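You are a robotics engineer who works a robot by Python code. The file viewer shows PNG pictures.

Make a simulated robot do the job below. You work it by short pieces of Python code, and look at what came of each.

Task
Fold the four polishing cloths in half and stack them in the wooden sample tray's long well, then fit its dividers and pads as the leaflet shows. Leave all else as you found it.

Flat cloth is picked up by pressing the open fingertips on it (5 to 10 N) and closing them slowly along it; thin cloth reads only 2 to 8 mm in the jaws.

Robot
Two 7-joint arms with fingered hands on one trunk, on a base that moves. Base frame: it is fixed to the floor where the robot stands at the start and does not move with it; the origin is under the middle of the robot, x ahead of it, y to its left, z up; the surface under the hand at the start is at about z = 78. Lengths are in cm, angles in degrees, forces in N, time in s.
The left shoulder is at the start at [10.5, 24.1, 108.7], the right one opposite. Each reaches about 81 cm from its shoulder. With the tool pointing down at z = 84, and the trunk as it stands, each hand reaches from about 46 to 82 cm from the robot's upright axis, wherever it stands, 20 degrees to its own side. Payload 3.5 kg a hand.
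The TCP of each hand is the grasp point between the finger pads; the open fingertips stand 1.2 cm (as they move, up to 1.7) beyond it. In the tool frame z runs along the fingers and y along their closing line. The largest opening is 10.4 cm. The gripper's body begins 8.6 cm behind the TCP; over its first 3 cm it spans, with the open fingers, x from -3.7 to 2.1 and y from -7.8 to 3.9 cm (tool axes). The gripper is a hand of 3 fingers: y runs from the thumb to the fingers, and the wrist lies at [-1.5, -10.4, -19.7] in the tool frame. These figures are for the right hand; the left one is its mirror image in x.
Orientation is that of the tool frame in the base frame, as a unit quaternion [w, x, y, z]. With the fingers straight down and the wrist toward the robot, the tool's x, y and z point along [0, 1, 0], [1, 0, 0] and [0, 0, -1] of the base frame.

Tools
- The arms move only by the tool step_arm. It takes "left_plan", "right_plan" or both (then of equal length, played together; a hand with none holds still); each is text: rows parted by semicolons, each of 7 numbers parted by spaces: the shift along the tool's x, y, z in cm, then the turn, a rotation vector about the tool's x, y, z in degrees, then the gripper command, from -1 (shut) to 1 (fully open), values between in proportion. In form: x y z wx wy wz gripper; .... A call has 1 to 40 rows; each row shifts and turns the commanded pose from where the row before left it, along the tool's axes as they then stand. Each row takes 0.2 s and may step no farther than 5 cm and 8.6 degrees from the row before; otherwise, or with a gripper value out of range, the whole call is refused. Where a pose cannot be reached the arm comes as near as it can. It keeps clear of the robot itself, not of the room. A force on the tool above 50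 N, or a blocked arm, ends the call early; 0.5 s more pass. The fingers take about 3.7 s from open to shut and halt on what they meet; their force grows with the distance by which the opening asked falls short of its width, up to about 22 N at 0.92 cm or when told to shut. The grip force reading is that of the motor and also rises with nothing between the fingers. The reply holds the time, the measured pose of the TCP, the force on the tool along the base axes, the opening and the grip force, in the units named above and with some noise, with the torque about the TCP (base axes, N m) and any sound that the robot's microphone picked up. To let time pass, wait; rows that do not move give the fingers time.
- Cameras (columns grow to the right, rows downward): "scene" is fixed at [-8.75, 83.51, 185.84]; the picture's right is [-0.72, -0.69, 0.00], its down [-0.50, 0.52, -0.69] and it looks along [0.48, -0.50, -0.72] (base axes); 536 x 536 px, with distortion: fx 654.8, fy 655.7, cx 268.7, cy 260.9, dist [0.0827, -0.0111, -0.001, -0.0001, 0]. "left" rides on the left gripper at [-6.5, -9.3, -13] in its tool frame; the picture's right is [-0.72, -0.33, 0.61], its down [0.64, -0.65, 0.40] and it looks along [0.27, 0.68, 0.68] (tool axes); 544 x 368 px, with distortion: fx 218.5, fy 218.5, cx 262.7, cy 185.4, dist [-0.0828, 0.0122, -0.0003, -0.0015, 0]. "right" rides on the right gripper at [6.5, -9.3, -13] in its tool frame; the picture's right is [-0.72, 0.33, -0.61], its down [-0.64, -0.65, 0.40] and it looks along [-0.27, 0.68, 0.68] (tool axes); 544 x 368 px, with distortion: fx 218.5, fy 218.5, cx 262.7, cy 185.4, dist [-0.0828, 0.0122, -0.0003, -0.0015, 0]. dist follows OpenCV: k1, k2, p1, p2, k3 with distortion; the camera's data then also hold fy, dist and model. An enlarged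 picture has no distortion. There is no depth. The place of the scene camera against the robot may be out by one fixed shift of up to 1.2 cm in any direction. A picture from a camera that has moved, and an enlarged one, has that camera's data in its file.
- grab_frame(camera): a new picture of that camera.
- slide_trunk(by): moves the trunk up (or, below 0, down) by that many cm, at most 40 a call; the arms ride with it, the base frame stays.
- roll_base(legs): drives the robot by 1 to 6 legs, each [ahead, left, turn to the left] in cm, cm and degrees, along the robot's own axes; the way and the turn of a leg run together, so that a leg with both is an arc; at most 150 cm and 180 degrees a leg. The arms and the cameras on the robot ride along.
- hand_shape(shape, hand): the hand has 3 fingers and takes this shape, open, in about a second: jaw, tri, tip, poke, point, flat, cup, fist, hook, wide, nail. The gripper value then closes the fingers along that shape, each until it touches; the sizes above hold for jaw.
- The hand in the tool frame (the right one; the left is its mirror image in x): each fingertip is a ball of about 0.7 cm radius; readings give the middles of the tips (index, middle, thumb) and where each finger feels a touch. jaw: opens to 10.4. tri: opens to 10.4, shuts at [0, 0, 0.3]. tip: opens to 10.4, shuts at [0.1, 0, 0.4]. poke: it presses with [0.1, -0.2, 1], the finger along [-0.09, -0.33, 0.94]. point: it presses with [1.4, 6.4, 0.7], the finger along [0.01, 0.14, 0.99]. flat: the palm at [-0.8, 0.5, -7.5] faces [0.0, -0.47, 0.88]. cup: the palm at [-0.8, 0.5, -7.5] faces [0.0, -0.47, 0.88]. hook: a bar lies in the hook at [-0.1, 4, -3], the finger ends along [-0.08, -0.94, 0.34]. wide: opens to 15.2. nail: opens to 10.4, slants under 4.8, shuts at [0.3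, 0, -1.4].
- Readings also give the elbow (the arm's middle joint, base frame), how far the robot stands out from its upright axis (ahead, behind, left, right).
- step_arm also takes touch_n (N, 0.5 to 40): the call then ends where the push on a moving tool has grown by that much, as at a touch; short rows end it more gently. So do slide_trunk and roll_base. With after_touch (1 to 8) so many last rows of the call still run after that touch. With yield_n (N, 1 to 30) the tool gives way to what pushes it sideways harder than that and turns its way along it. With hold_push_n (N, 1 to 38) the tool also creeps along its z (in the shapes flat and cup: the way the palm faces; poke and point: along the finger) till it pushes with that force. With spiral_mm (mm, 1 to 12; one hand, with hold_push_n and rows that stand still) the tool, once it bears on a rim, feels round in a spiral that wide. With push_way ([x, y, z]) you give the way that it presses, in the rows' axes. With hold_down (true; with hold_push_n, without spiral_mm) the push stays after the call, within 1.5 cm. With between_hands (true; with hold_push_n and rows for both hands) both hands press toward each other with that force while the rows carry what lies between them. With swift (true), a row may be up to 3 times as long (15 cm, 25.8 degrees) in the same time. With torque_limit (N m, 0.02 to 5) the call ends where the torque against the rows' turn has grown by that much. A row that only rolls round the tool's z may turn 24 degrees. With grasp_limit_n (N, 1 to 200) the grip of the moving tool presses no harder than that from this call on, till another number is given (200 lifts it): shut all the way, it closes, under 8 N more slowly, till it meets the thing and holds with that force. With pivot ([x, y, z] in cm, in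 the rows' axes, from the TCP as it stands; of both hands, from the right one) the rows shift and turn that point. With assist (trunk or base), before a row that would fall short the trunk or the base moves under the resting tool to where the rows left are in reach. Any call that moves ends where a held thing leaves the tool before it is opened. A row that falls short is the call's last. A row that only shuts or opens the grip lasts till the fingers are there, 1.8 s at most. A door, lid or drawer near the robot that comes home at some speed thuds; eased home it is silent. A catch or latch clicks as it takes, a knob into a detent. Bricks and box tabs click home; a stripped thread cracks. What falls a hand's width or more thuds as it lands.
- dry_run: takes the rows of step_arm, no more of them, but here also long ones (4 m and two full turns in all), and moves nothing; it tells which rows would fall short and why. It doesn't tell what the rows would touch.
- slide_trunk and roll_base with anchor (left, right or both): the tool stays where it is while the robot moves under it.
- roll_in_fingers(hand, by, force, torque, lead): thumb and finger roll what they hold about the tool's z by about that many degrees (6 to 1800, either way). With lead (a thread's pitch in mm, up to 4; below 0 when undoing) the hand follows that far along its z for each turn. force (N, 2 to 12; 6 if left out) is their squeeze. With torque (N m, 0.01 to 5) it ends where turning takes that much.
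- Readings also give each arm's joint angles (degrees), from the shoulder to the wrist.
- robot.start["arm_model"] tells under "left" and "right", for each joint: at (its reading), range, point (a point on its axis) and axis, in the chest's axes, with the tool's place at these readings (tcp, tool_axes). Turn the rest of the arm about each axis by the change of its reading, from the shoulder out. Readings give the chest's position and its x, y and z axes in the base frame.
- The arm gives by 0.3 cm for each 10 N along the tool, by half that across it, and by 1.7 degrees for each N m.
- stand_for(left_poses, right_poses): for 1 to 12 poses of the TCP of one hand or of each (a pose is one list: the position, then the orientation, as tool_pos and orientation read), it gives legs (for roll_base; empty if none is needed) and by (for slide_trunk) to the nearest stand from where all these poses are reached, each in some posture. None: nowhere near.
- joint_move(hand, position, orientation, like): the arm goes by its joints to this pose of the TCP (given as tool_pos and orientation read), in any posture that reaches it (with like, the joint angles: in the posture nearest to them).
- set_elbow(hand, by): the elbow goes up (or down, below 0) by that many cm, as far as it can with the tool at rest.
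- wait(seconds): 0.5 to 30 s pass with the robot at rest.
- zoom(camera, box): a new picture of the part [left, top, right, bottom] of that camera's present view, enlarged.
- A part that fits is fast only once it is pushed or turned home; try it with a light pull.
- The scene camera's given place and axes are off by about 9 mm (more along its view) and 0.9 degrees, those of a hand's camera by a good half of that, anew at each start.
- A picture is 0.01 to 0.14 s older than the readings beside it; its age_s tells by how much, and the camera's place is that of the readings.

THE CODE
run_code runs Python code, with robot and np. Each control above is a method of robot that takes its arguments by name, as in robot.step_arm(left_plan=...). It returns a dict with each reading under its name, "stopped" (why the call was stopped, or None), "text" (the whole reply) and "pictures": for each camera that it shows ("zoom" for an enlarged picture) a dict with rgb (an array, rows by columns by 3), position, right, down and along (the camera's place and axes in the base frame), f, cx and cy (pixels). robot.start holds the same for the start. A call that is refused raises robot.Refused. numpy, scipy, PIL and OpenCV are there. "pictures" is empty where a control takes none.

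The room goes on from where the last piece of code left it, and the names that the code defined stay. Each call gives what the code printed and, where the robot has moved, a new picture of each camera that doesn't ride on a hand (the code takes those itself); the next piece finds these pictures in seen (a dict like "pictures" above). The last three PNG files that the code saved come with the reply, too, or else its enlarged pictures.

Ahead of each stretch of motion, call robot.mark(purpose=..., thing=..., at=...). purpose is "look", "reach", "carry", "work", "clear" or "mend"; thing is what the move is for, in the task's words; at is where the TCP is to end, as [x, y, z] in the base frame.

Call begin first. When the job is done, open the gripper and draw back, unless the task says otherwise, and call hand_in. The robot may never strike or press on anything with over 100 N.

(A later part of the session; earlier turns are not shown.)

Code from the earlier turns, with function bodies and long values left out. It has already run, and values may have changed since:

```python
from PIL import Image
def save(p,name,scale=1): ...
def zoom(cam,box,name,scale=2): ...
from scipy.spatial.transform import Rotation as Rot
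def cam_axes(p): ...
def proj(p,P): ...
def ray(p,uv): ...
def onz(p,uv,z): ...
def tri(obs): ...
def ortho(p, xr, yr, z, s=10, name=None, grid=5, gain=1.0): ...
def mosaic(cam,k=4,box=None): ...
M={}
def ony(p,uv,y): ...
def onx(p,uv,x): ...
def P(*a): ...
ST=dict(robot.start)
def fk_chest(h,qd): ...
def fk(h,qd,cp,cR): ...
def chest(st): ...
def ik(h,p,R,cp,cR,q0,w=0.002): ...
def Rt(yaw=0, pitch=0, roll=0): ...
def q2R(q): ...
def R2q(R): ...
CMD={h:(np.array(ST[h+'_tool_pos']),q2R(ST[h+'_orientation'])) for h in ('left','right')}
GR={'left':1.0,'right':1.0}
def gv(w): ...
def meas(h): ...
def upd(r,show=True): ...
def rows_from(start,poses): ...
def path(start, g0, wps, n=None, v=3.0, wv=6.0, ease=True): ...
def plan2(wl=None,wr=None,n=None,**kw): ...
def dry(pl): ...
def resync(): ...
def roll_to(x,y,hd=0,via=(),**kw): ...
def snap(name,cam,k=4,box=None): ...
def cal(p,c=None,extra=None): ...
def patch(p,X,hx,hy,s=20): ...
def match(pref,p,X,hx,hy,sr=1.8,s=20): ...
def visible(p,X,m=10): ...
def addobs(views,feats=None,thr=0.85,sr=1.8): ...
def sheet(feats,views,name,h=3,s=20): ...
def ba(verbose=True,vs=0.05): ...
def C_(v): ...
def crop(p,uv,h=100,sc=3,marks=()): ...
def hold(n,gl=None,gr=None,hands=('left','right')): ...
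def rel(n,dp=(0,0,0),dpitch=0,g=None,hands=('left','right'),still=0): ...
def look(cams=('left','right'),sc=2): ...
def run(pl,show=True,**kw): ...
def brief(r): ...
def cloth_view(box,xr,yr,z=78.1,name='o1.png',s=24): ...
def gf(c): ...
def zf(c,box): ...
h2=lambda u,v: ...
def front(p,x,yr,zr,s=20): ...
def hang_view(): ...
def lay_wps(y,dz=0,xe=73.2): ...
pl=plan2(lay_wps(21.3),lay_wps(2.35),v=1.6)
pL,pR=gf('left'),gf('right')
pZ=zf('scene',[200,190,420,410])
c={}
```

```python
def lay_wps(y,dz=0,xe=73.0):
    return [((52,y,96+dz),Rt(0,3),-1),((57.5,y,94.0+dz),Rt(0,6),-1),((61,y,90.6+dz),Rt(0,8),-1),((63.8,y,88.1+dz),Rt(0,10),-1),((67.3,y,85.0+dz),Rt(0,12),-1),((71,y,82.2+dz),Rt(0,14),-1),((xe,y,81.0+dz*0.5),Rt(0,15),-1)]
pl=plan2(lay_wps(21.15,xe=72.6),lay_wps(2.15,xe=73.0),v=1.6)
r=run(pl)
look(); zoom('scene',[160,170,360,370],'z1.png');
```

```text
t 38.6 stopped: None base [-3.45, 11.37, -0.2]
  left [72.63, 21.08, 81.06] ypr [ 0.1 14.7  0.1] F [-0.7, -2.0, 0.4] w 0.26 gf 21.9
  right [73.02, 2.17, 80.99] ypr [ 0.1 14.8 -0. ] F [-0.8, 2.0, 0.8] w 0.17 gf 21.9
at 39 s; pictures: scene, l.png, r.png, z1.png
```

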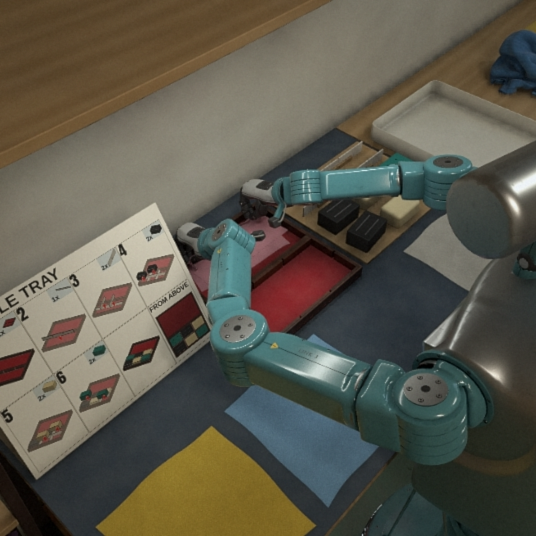

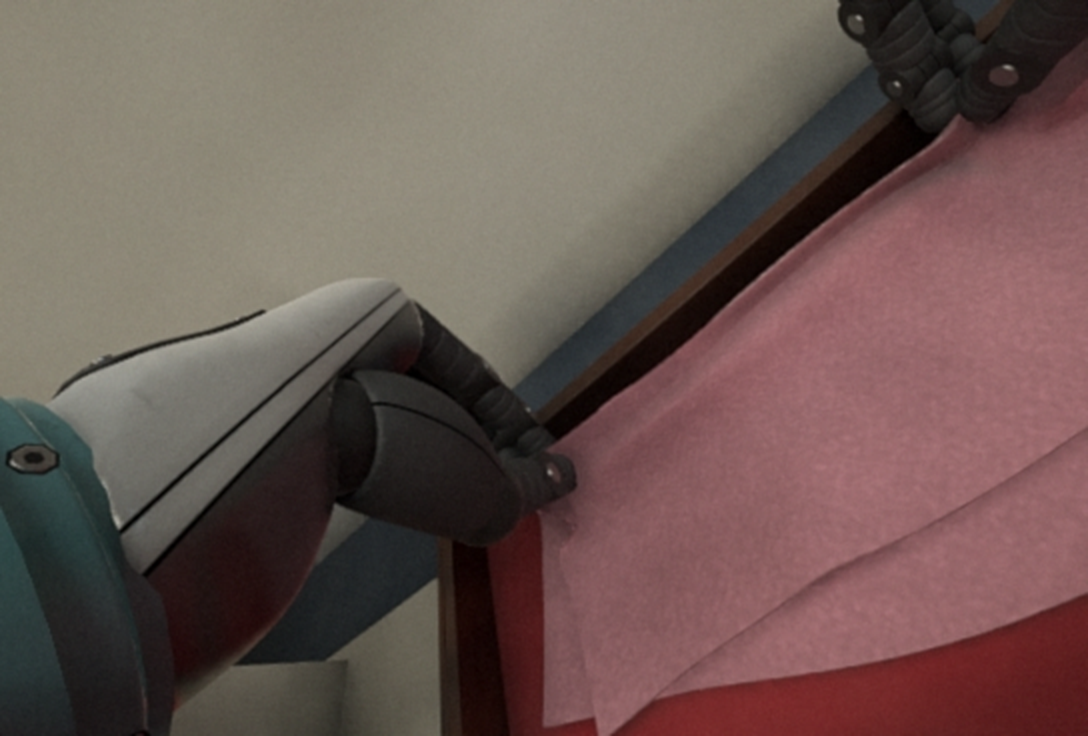

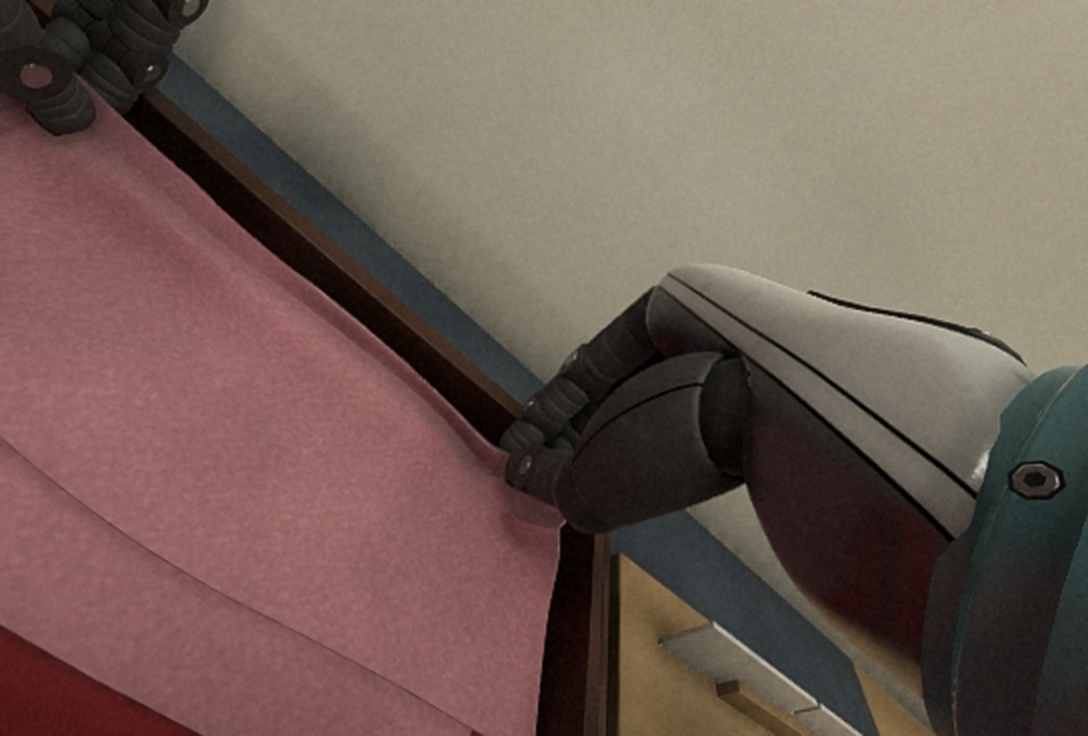

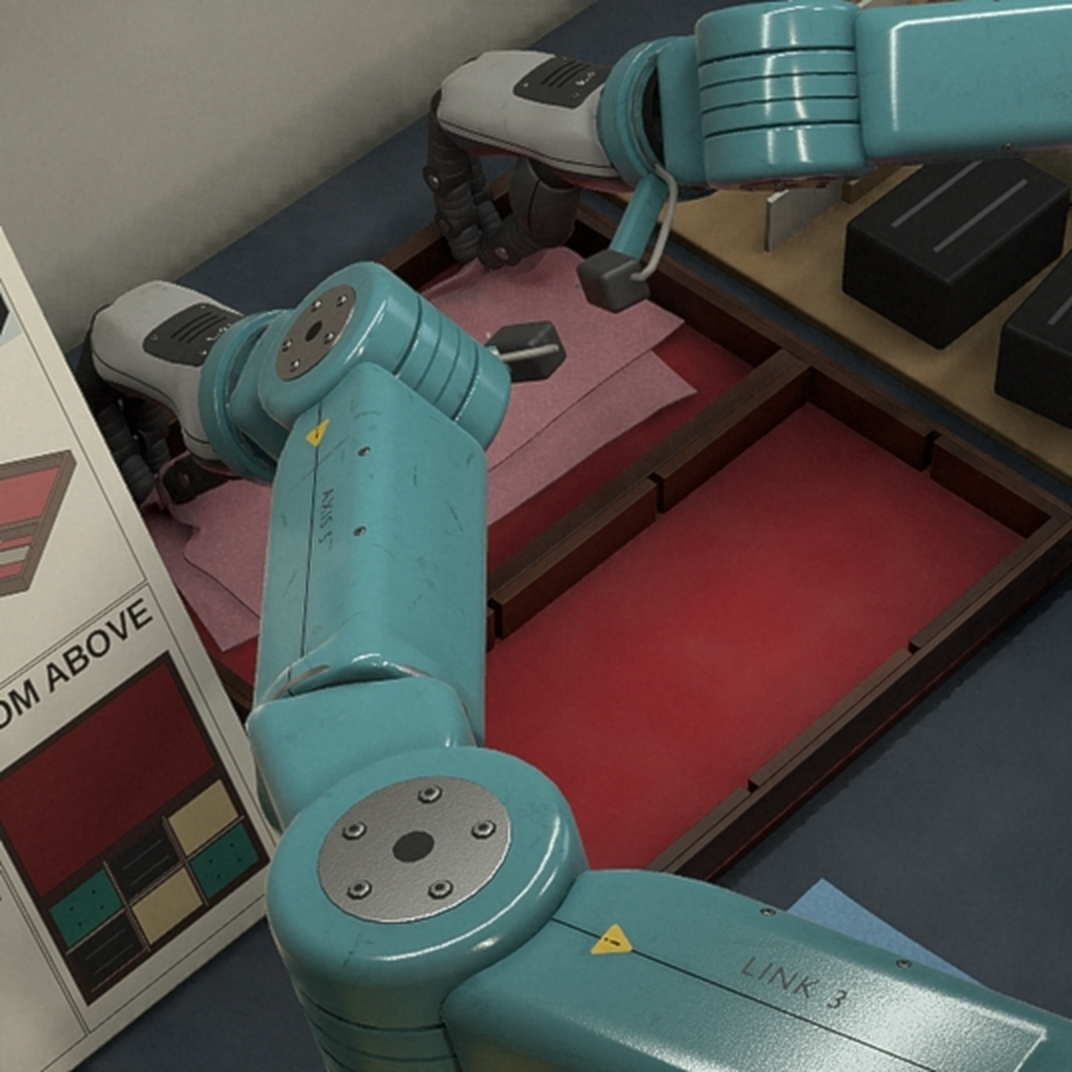

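```python
def well_view(z=78.8,cams=('left','right','scene'),name='o1.png',keep=None):
    ims=[]
    for c in cams:
        box={'left':[200,0,544,368],'right':[0,0,344,368],'scene':[165,190,325,330]}[c]
        nm=(keep or 't')+c[0].upper(); snap(nm,c,4 if c=='scene' else 2,box); ims.append(ortho(C_(nm),(57,77),(-5,29),z,20,None,gain=1.4,grid=2))
        if not keep: M.pop(nm)
    Image.fromarray(np.vstack(ims)).save(name)
well_view()
```

```text
at 39 s; pictures: o1.png
```

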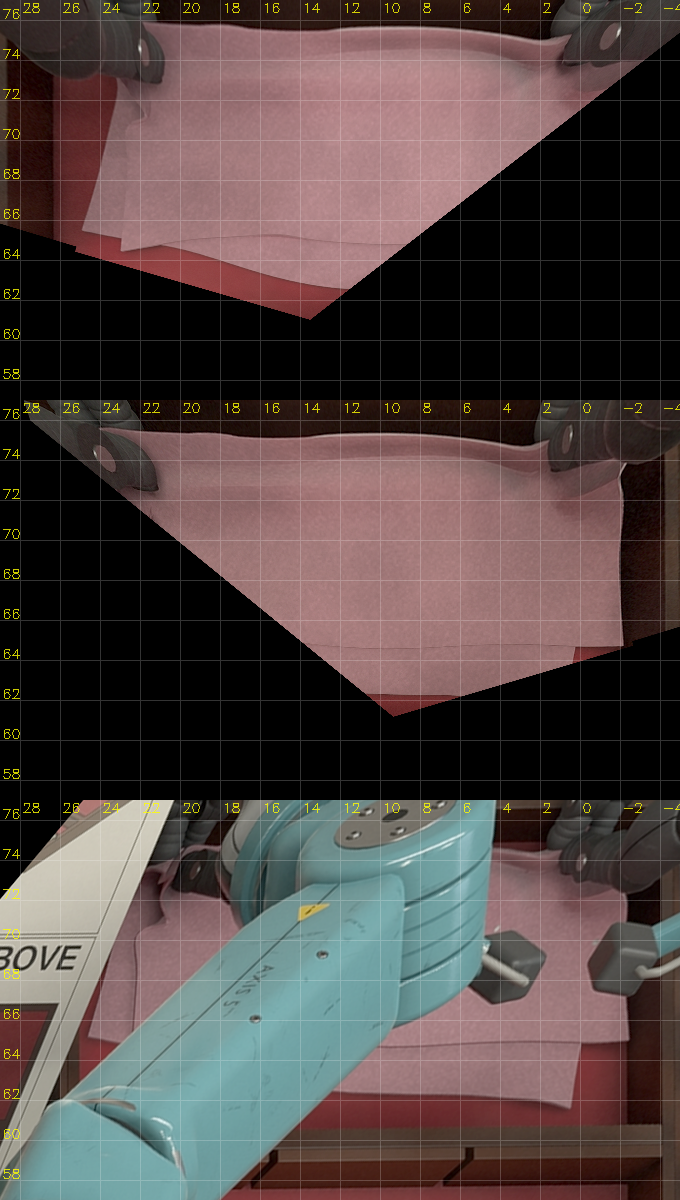

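```python
robot.mark(purpose='carry',thing='pink polishing cloth',at=[68.6,21.9,81])
pl=plan2([((68.7,21.9,81.0),Rt(8.8,12),-1)],[((71.9,3.35,81.0),Rt(8.8,12),-1)],n=8)
r=run(pl)
well_view(); look()
```

```text
t 40.5 stopped: None base [-3.45, 11.37, -0.2]
  left [68.74, 21.87, 81.08] ypr [ 8.8 12.2  0.2] F [0.2, -1.6, -0.1] w 0.26 gf 22.0
  right [71.95, 3.35, 81.03] ypr [ 8.7 12.2 -0.1] F [-0.8, 1.8, 1.0] w 0.17 gf 21.6
at 41 s; pictures: scene, o1.png, l.png, r.png
```

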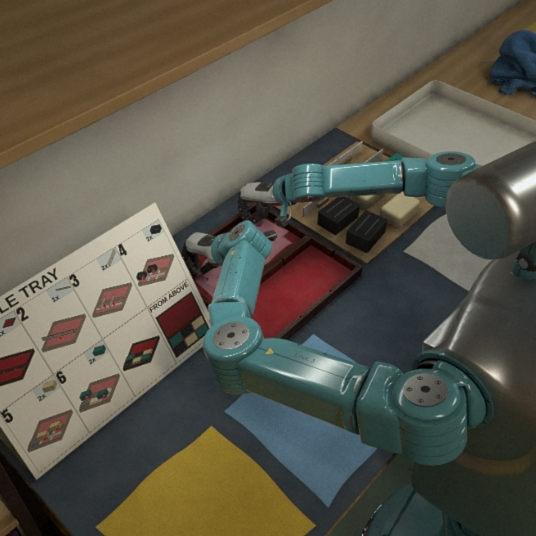

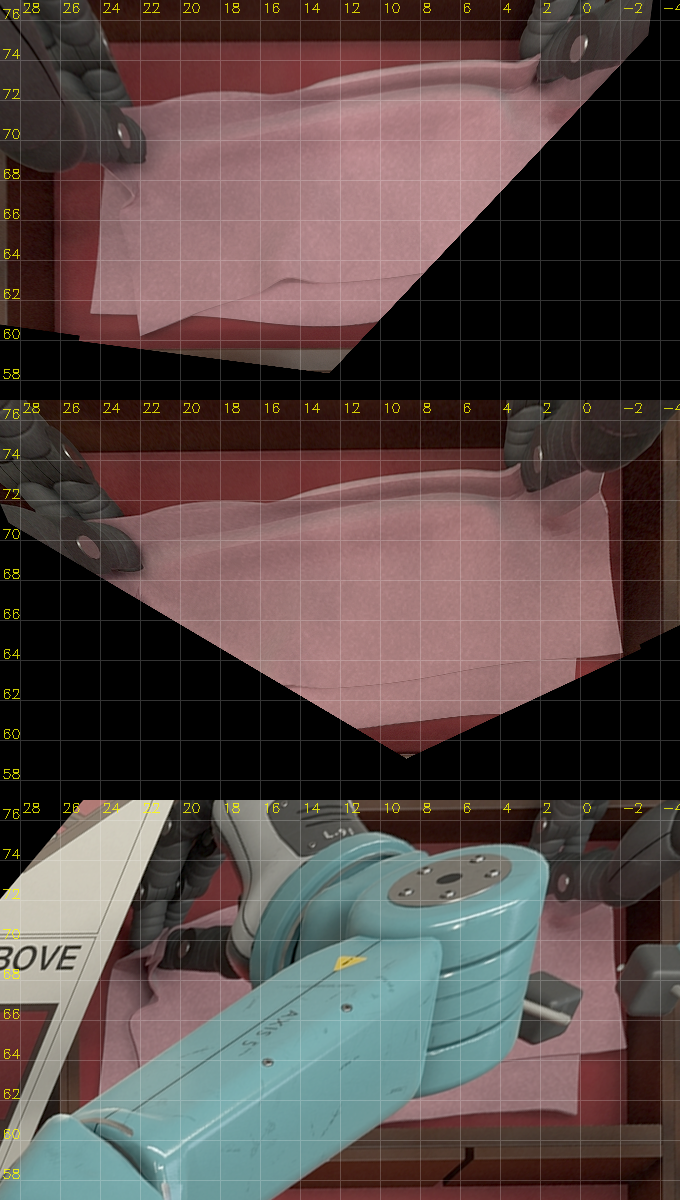

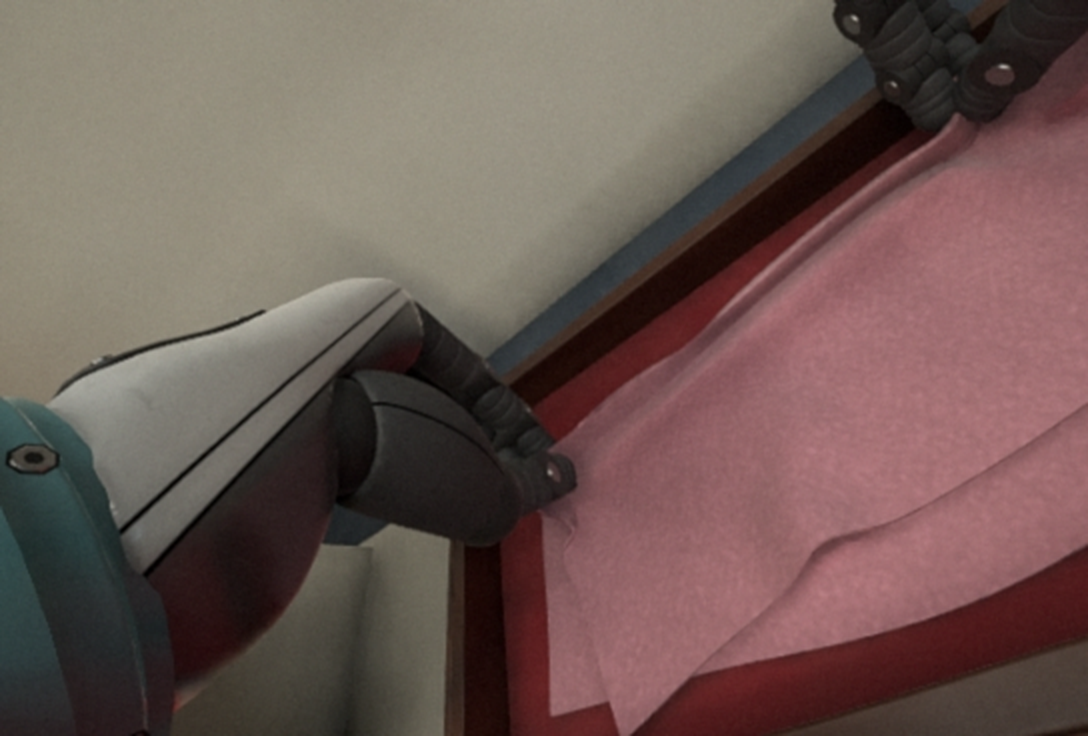

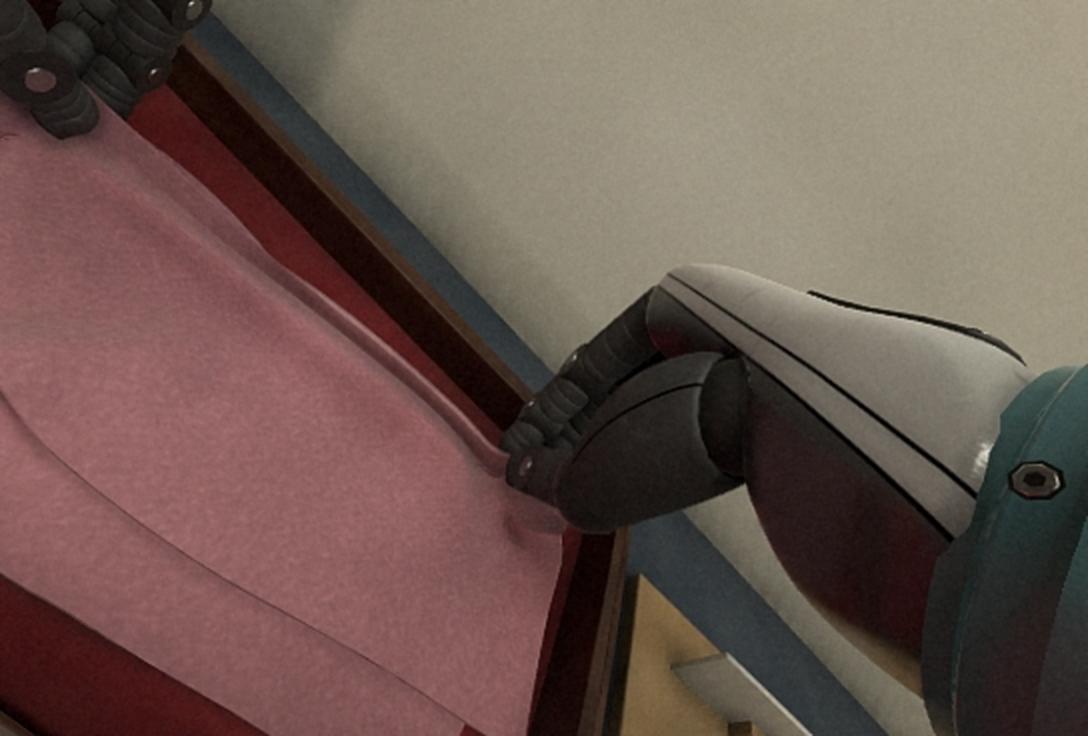

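```python
robot.mark(purpose='work',thing='pink polishing cloth',at=[68.5,4,80.5])
p,R=CMD['right']; R2=Rt(4,14)
pl={'right':[(p+np.array([-1.0,0,0])*u+[0,0,dz],Rot.from_rotvec(Rot.from_matrix(R2@R.T).as_rotvec()*u).as_matrix()@R,gv(0.2+2.8*u)) for u,dz in ((0.2,0.1),(0.4,0.15),(0.6,0.15),(0.8,0.1),(1,0),(1,0))]}
r=run(pl); print(r['right_fingertips'])
r=run(hold(4,hands=('right',)),hold_push_n=3); print(r['right_ft_torque'])
well_view(); look(('left',))
```

```text
t 42.2 stopped: None base [-3.45, 11.37, -0.2]
  left [68.74, 21.88, 81.08] ypr [ 8.7 12.1  0.3] F [-0.2, 0.1, 0.1] w 0.26 gf 21.7
  right [70.91, 3.29, 81.0] ypr [ 3.8 14.1 -0.1] F [-0.1, -0.5, 0.8] w 2.84 gf 0.0
[[0.59, 2.22, 0.35], [-1.09, 2.16, 0.4], [-0.05, -2.24, 0.3]]
t 43.2 stopped: None base [-3.45, 11.37, -0.2]
  left [68.75, 21.88, 81.08] ypr [ 8.7 12.1  0.3] F [-0.1, -0.1, 0.1] w 0.26 gf 22.1
  right [70.95, 3.33, 80.85] ypr [ 3.9 14.1  0. ] F [-0.5, -0.3, 1.2] w 2.84 gf 0.2
   left_mean force : [-0.11, -0.04, 0.09]
   right_mean force : [-0.36, -0.27, 1.27]
[-0.03, 0.08, 0.02]
at 43 s; pictures: scene, o1.png, l.png
```

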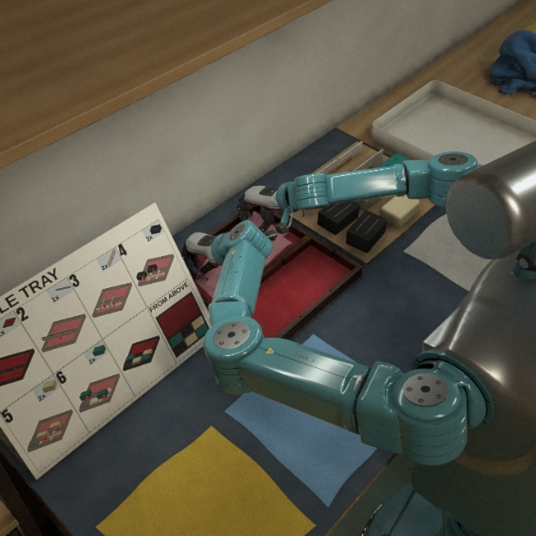

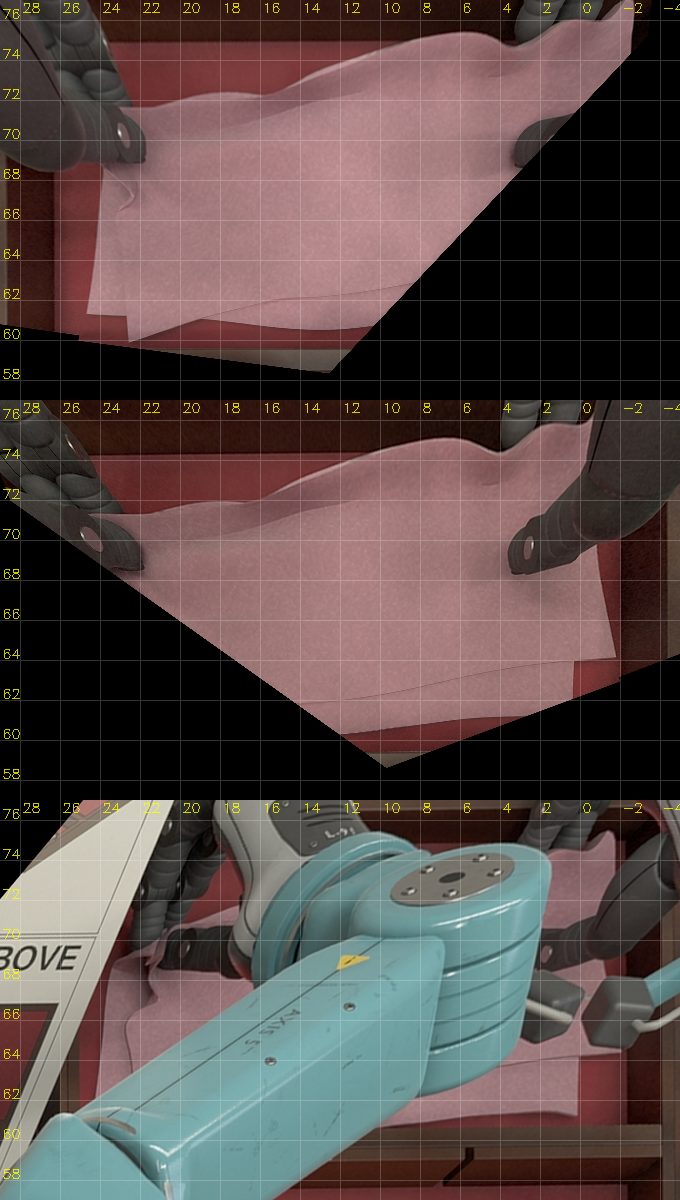

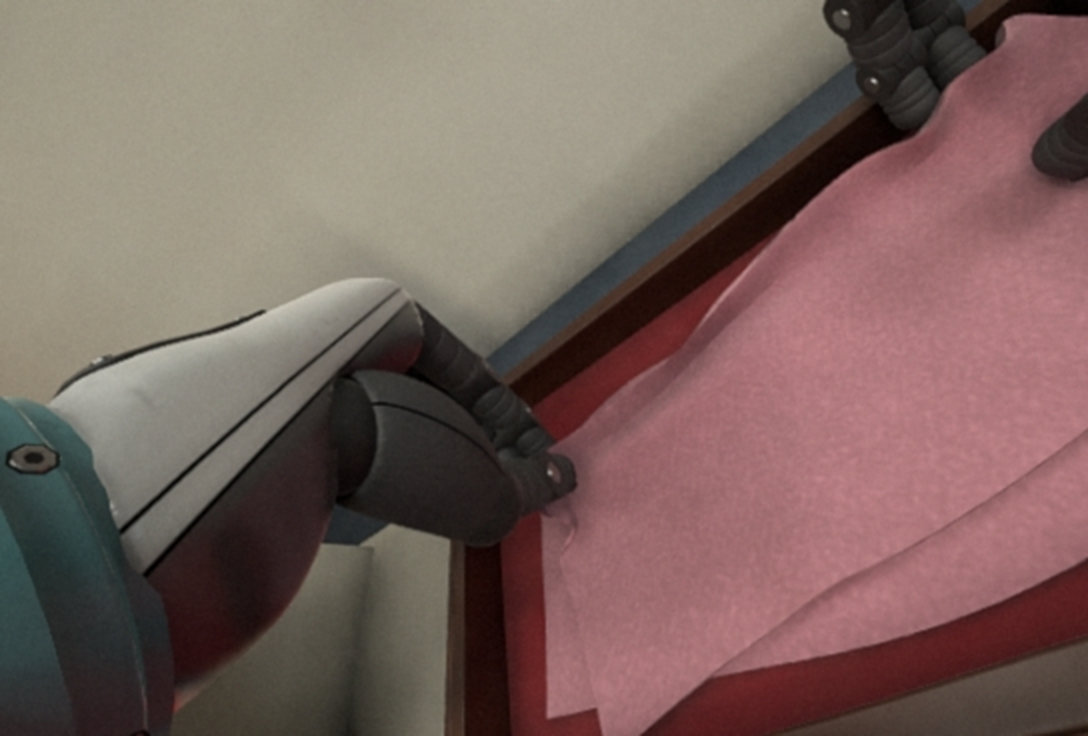

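```python
p,R=CMD['right']
pl={'right':[(p+[0,0,-0.15],R,GR['right'])]*3}
r=run(pl,hold_push_n=3.5); print(r['right_ft_torque'])
p,R=CMD['right']
pl={'right':[(p+np.array([-1.3,0.6,0.28])*u,R,gv(3.0+2.4*u)) for u in (0.15,0.3,0.45,0.6,0.75,0.9,1,1)]}
r=run(pl,hold_push_n=3.5); print(r['right_ft_torque'],r['right_fingertips'])
well_view(); look(('left',))
```

```text
t 44.2 stopped: None base [-3.45, 11.37, -0.2]
  left [68.74, 21.88, 81.09] ypr [ 8.7 12.1  0.3] F [-0.1, -0.2, 0.0] w 0.26 gf 22.2
  right [70.93, 3.33, 80.7] ypr [ 3.9 14.1  0. ] F [-0.2, -0.4, 2.7] w 2.87 gf 0.1
   left_mean force : [-0.13, -0.06, 0.07]
   right_mean force : [-0.3, -0.35, 2.48]
[-0.04, 0.16, -0.01]
t 46.4 stopped: None base [-3.45, 11.37, -0.2]
  left [68.73, 21.88, 81.09] ypr [ 8.7 12.2  0.2] F [-0.1, -0.1, 0.0] w 0.26 gf 21.8
  right [69.75, 3.91, 81.01] ypr [ 3.9 14.1  0. ] F [0.4, -0.6, 4.4] w 5.58 gf 0.1
[0.01, 0.15, 0.02] [[0.56, 3.49, 0.45], [-1.06, 3.45, 0.46], [-0.02, -3.78, 0.34]]
at 47 s; pictures: scene, o1.png, l.png
```

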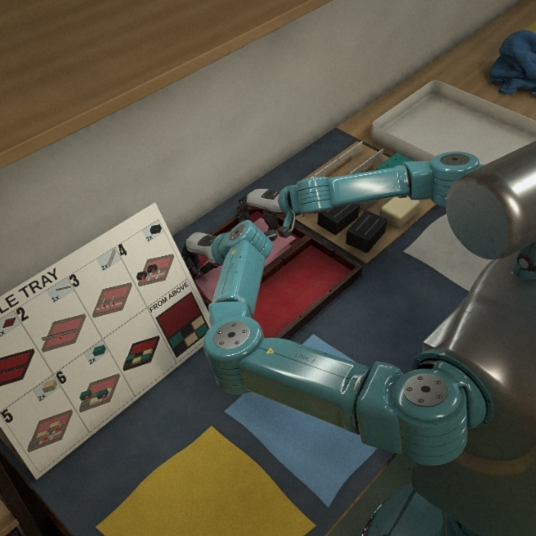

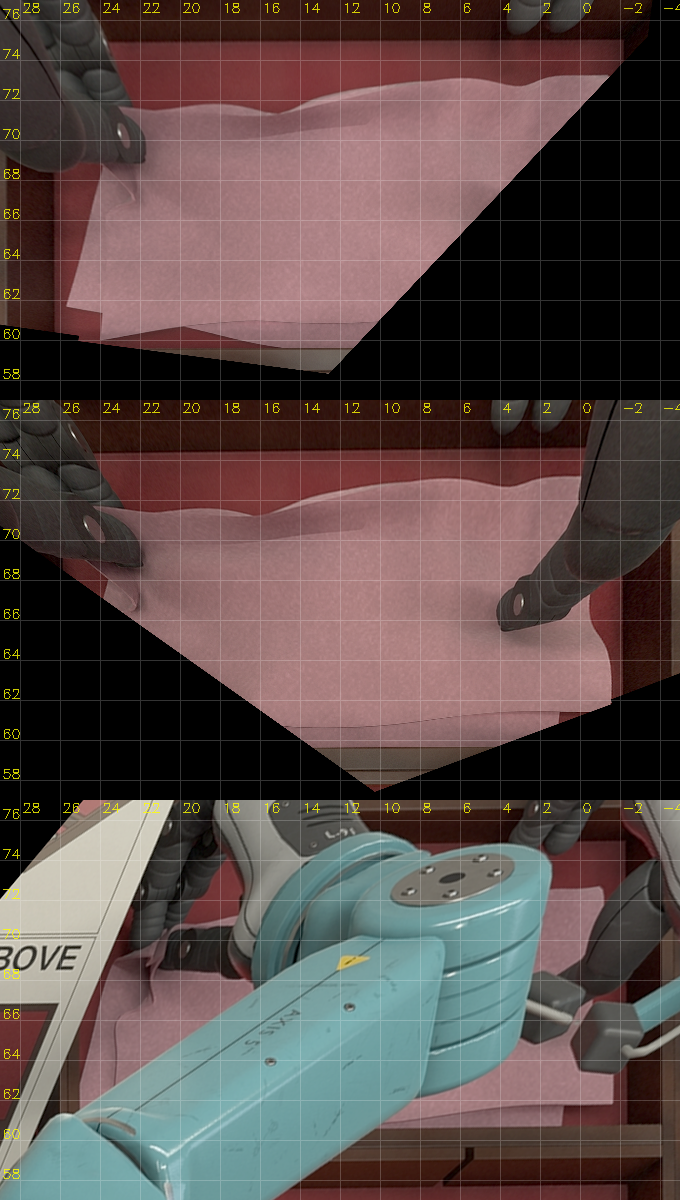

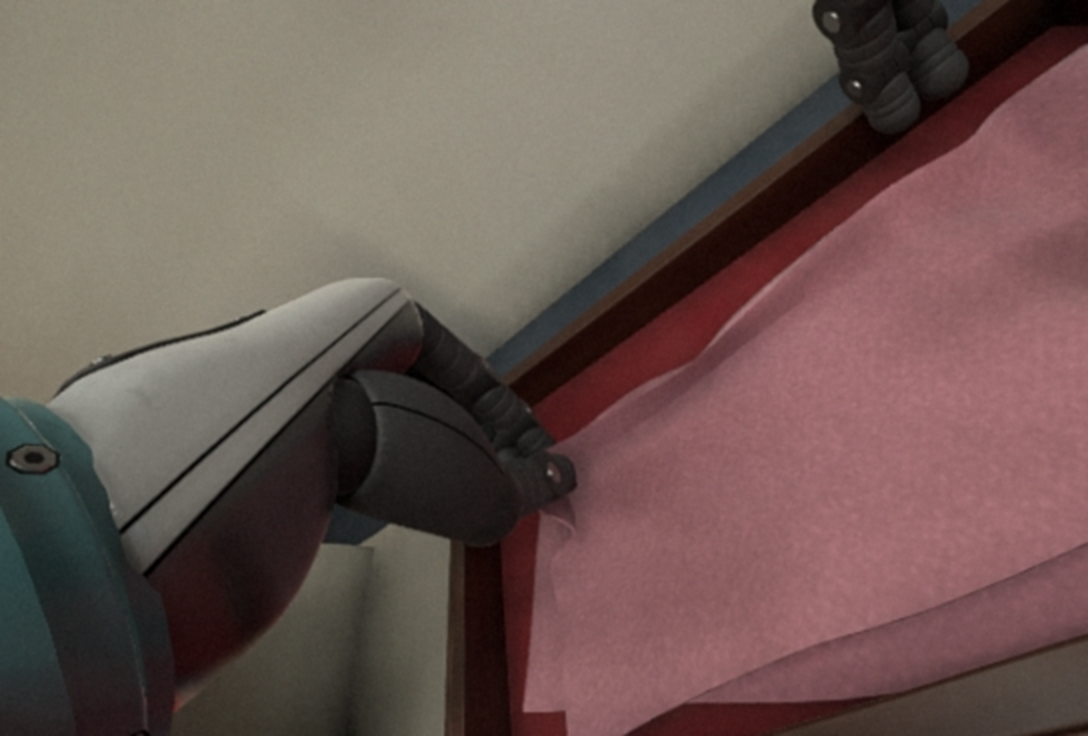

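```python
robot.mark(purpose='clear',thing='pink polishing cloth',at=[68,21.9,89])
pL_,RL_=CMD['left'];pR_,RR_=CMD['right']
pl=plan2([(pL_+[1.2,0.1,0],RL_,gv(2.8)),(pL_+[1.2,0.1,2.0],Rt(6,10),gv(4.5)),((67,21.8,89),Rt(0,5),gv(7))],
         [(pR_+[0,0,1.5],RR_,GR['right']),(pR_+[-0.5,0,3.5],Rt(2,10),gv(6)),((67,2.9,89),Rt(0,5),gv(7))],n=12)
r=run(pl)
well_view(); look()
```

```text
t 49.6 stopped: None base [-3.45, 11.37, -0.2]
  left [66.98, 21.77, 89.06] ypr [ 0.2  5.3 -0.1] F [0.0, -0.1, 0.0] w 6.93 gf 0.1
  right [67.03, 2.87, 88.8] ypr [0.1 4.8 0.2] F [-0.2, 0.2, 0.3] w 6.93 gf 0.1
at 50 s; pictures: scene, o1.png, l.png, r.png
```

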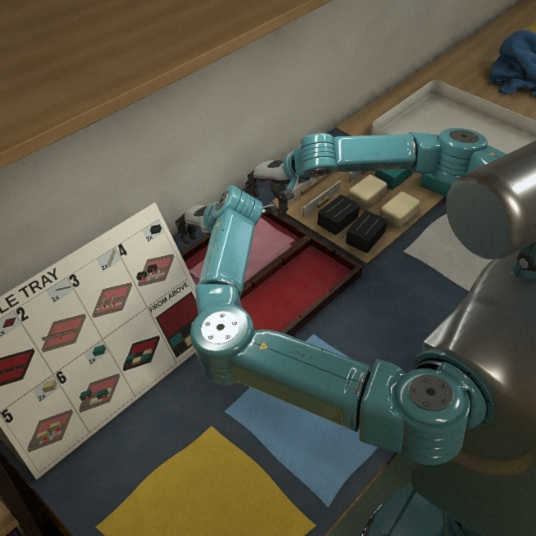

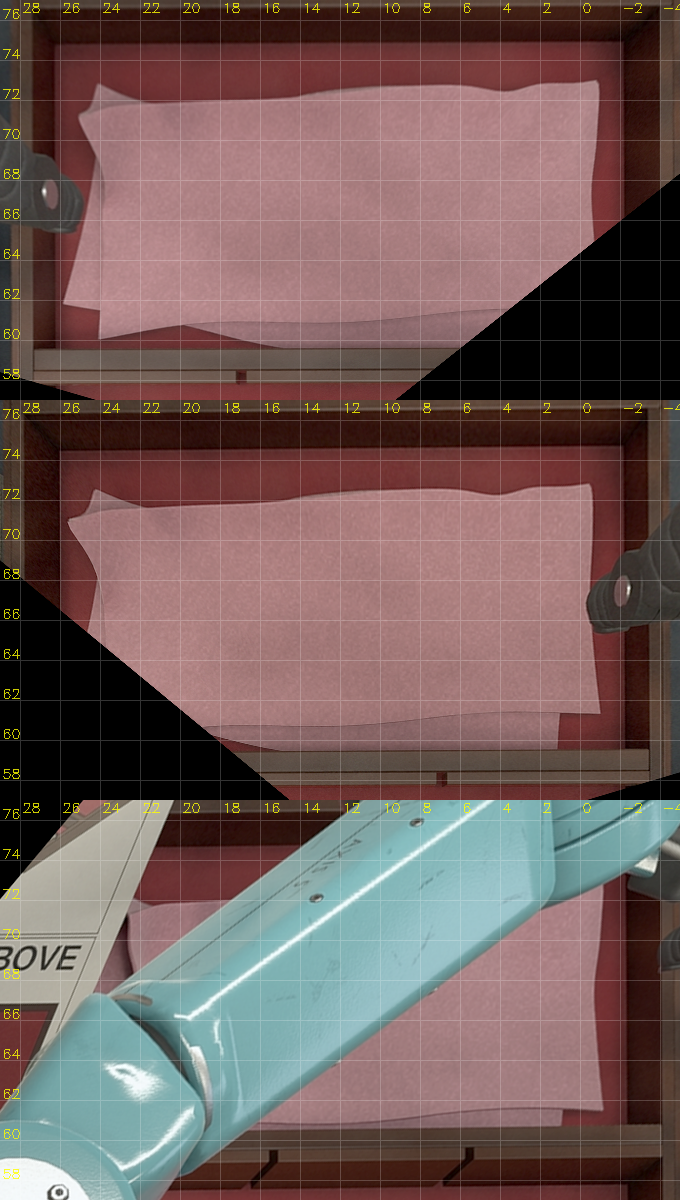

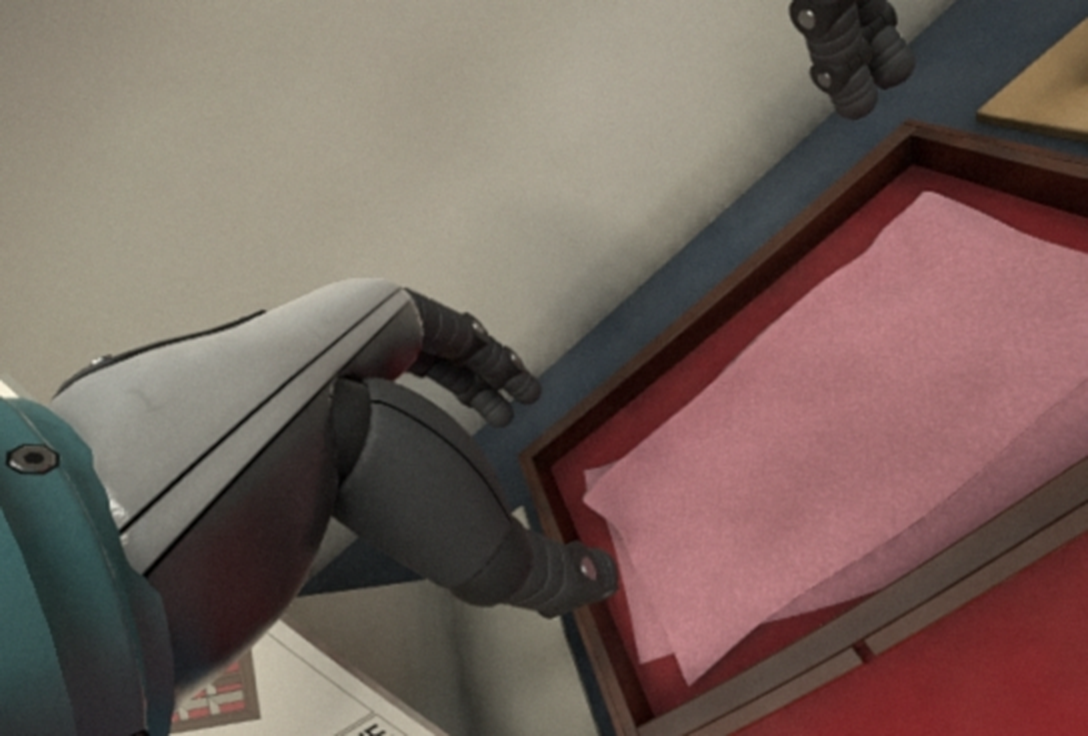

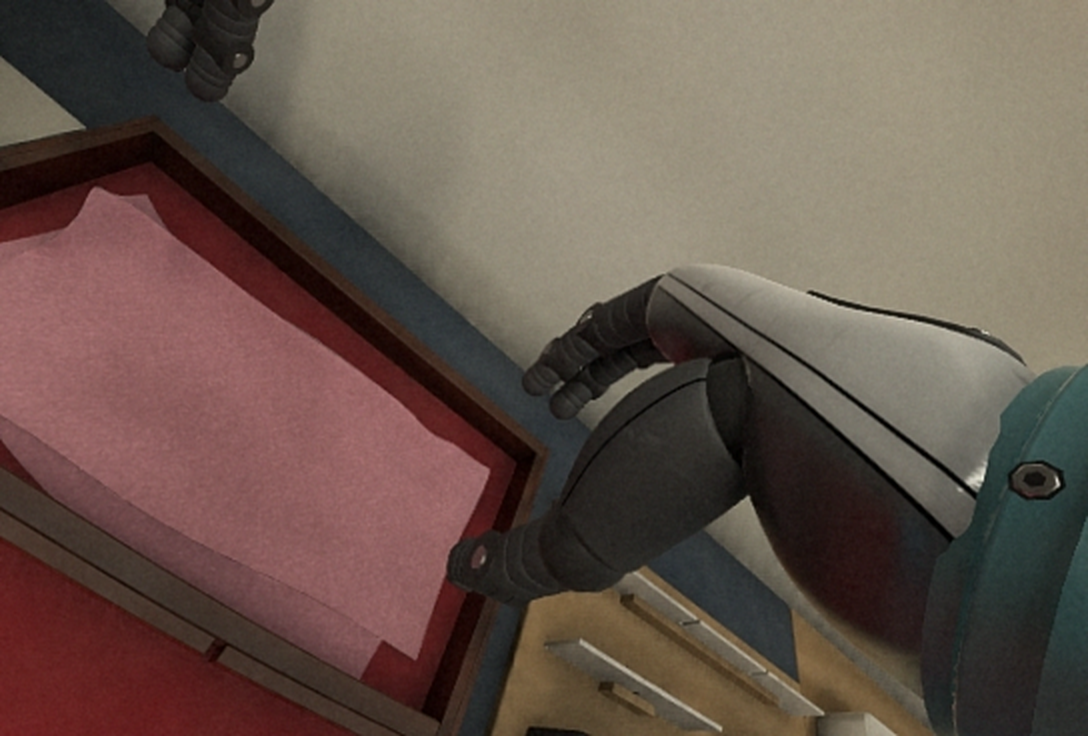

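```python
save(M['R2'],'r.png',0.45); save(M['L2'],'l.png',0.45)
p=C_('R1')
for uv in [(501,610),(378,838),(840,845),(577,770),(475,785),(493,822)]:
    print(uv,[onz(p,(uv[0]*2,uv[1]*2),z).round(0) for z in (75,60,40,0)])
zoom('scene',[0,380,156,536],'z1.png',1);
```

```text
(501, 610) [array([ 29., -45.,  75.]), array([ 34., -51.,  60.]), array([ 41., -58.,  40.]), array([ 55., -72.,   0.])]
(378, 838) [array([ 12., -45.,  75.]), array([ 11., -51.,  60.]), array([ 10., -58.,  40.]), array([  7., -72.,   0.])]
(840, 845) [array([  29., -102.,   75.]), array([  34., -128.,   60.]), array([  42., -163.,   40.]), array([  56., -232.,    0.])]
(577, 770) [array([ 21., -59.,  75.]), array([ 24., -70.,  60.]), array([ 27., -84.,  40.]), array([  33., -112.,    0.])]
(475, 785) [array([ 17., -50.,  75.]), array([ 18., -57.,  60.]), array([ 19., -67.,  40.]), array([ 21., -87.,   0.])]
(493, 822) [array([ 15., -53.,  75.]), array([ 16., -61.,  60.]), array([ 16., -72.,  40.]), array([ 17., -94.,   0.])]
at 50 s; pictures: r.png, l.png, z1.png
```

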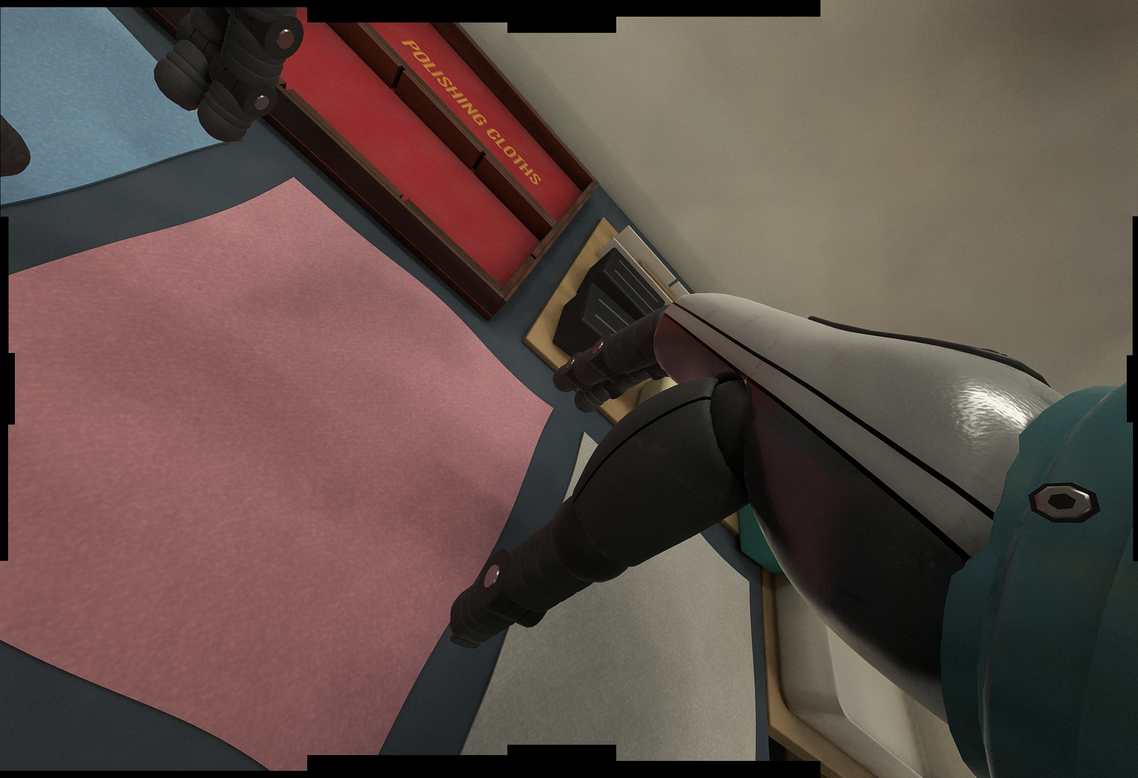

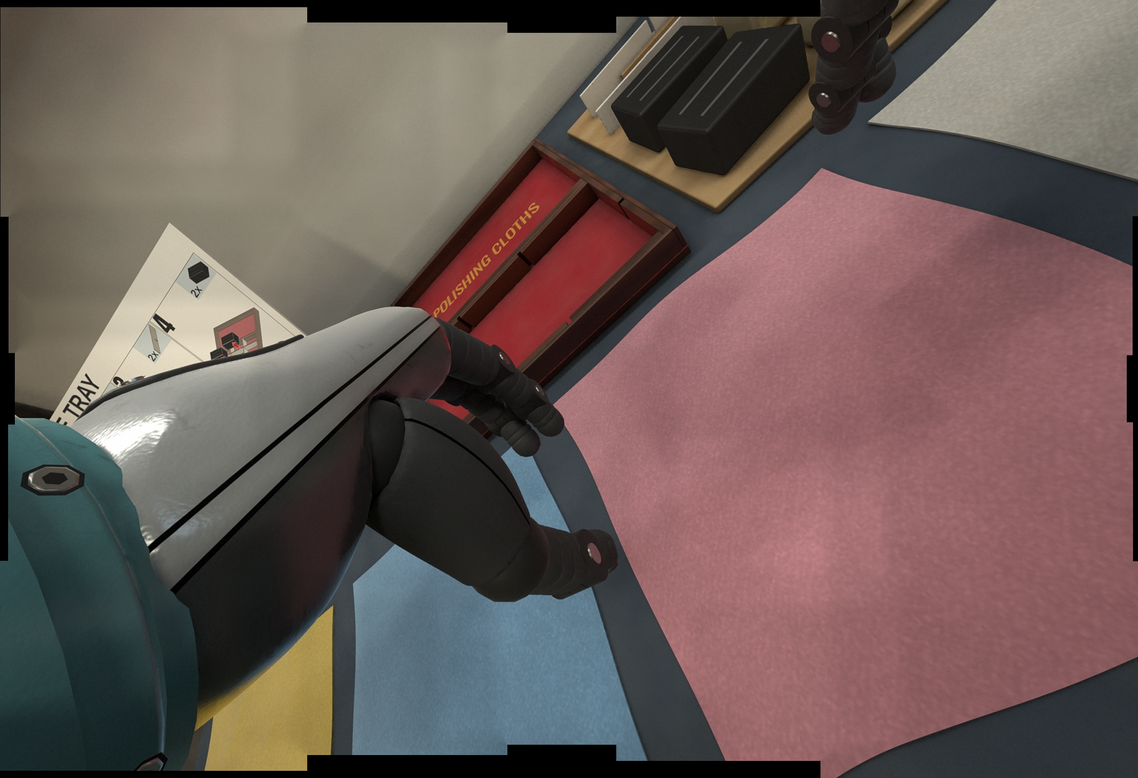

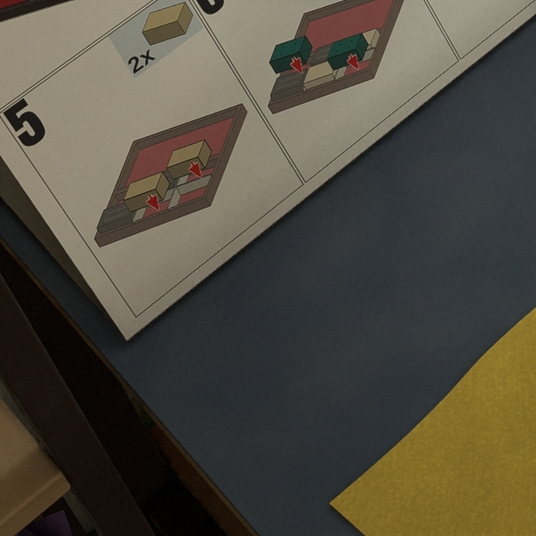

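```python
def basepos():
    cp,cR=chest(ST); return cp[:2]-np.array([8.53,0])
def roll_hands(xc,yc):
    # roll so that the middle of the two TCPs gets to (xc,yc), heading 0
    m=(meas('left')[0]+meas('right')[0])/2
    cp,cR=chest(ST); hd=np.degrees(np.arctan2(-cR[0,1],cR[1,1]))
    r=robot.roll_base(legs=[[round(float(xc-m[0]),2),round(float(yc-m[1]),2),round(float(-hd),2) if abs(hd)>0.6 else 0]]); upd(r); resync(); return r
robot.mark(purpose='reach',thing='blue polishing cloth',at=[28.6,38.6,79.3])
b=basepos(); print(b)
pl=plan2([((b[0]+47,b[1]+9.4,87),Rt(),gv(7))],[((b[0]+47,b[1]-9.4,87),Rt(),gv(7))],v=2.8)
r=run(pl)
snap('S3','scene',4,[165,190,370,360])
r=roll_hands(28.6,29.2)
def cloth_hand_view(yc,keep=None,z=78.1):
    ims=[]
    for c in('left','right'):
        box={'left':[200,0,544,368],'right':[0,0,344,368]}[c]
        nm=(keep or 't')+c[0].upper(); snap(nm,c,4 if keep else 2,box); ims.append(ortho(C_(nm),(12,46),(yc-16,yc+16),z,20,None,gain=1.2,grid=2))
        if not keep: M.pop(nm)
    Image.fromarray(np.hstack(ims)).save('o1.png')
cloth_hand_view(29.2); look(('left',))
ortho(C_('S3'),(42,78),(-6,30),81.0,24,'o2.png',gain=1.5,grid=2);
```

```text
[-3.27 11.29]
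t 52.4 stopped: None base [-3.45, 11.37, -0.2]
  left [43.74, 20.7, 87.07] ypr [ 0.   0.1 -0.1] F [0.4, -0.2, 0.4] w 6.93 gf 0.1
  right [43.77, 1.92, 86.93] ypr [-0.2  0.  -0.2] F [0.3, 0.0, 0.3] w 6.93 gf 0.1
t 54.4 stopped: None base [-18.53, 29.17, -0.1]
  left [28.42, 38.63, 87.07] ypr [-0.1  0.  -0.2] F [-0.2, 0.2, 0.4] w 6.93 gf 0.0
  right [28.38, 19.86, 86.99] ypr [ 0.  -0.  -0.2] F [-0.1, 0.1, 0.5] w 6.93 gf 0.1
at 54 s; pictures: scene, o1.png, l.png, o2.png
```

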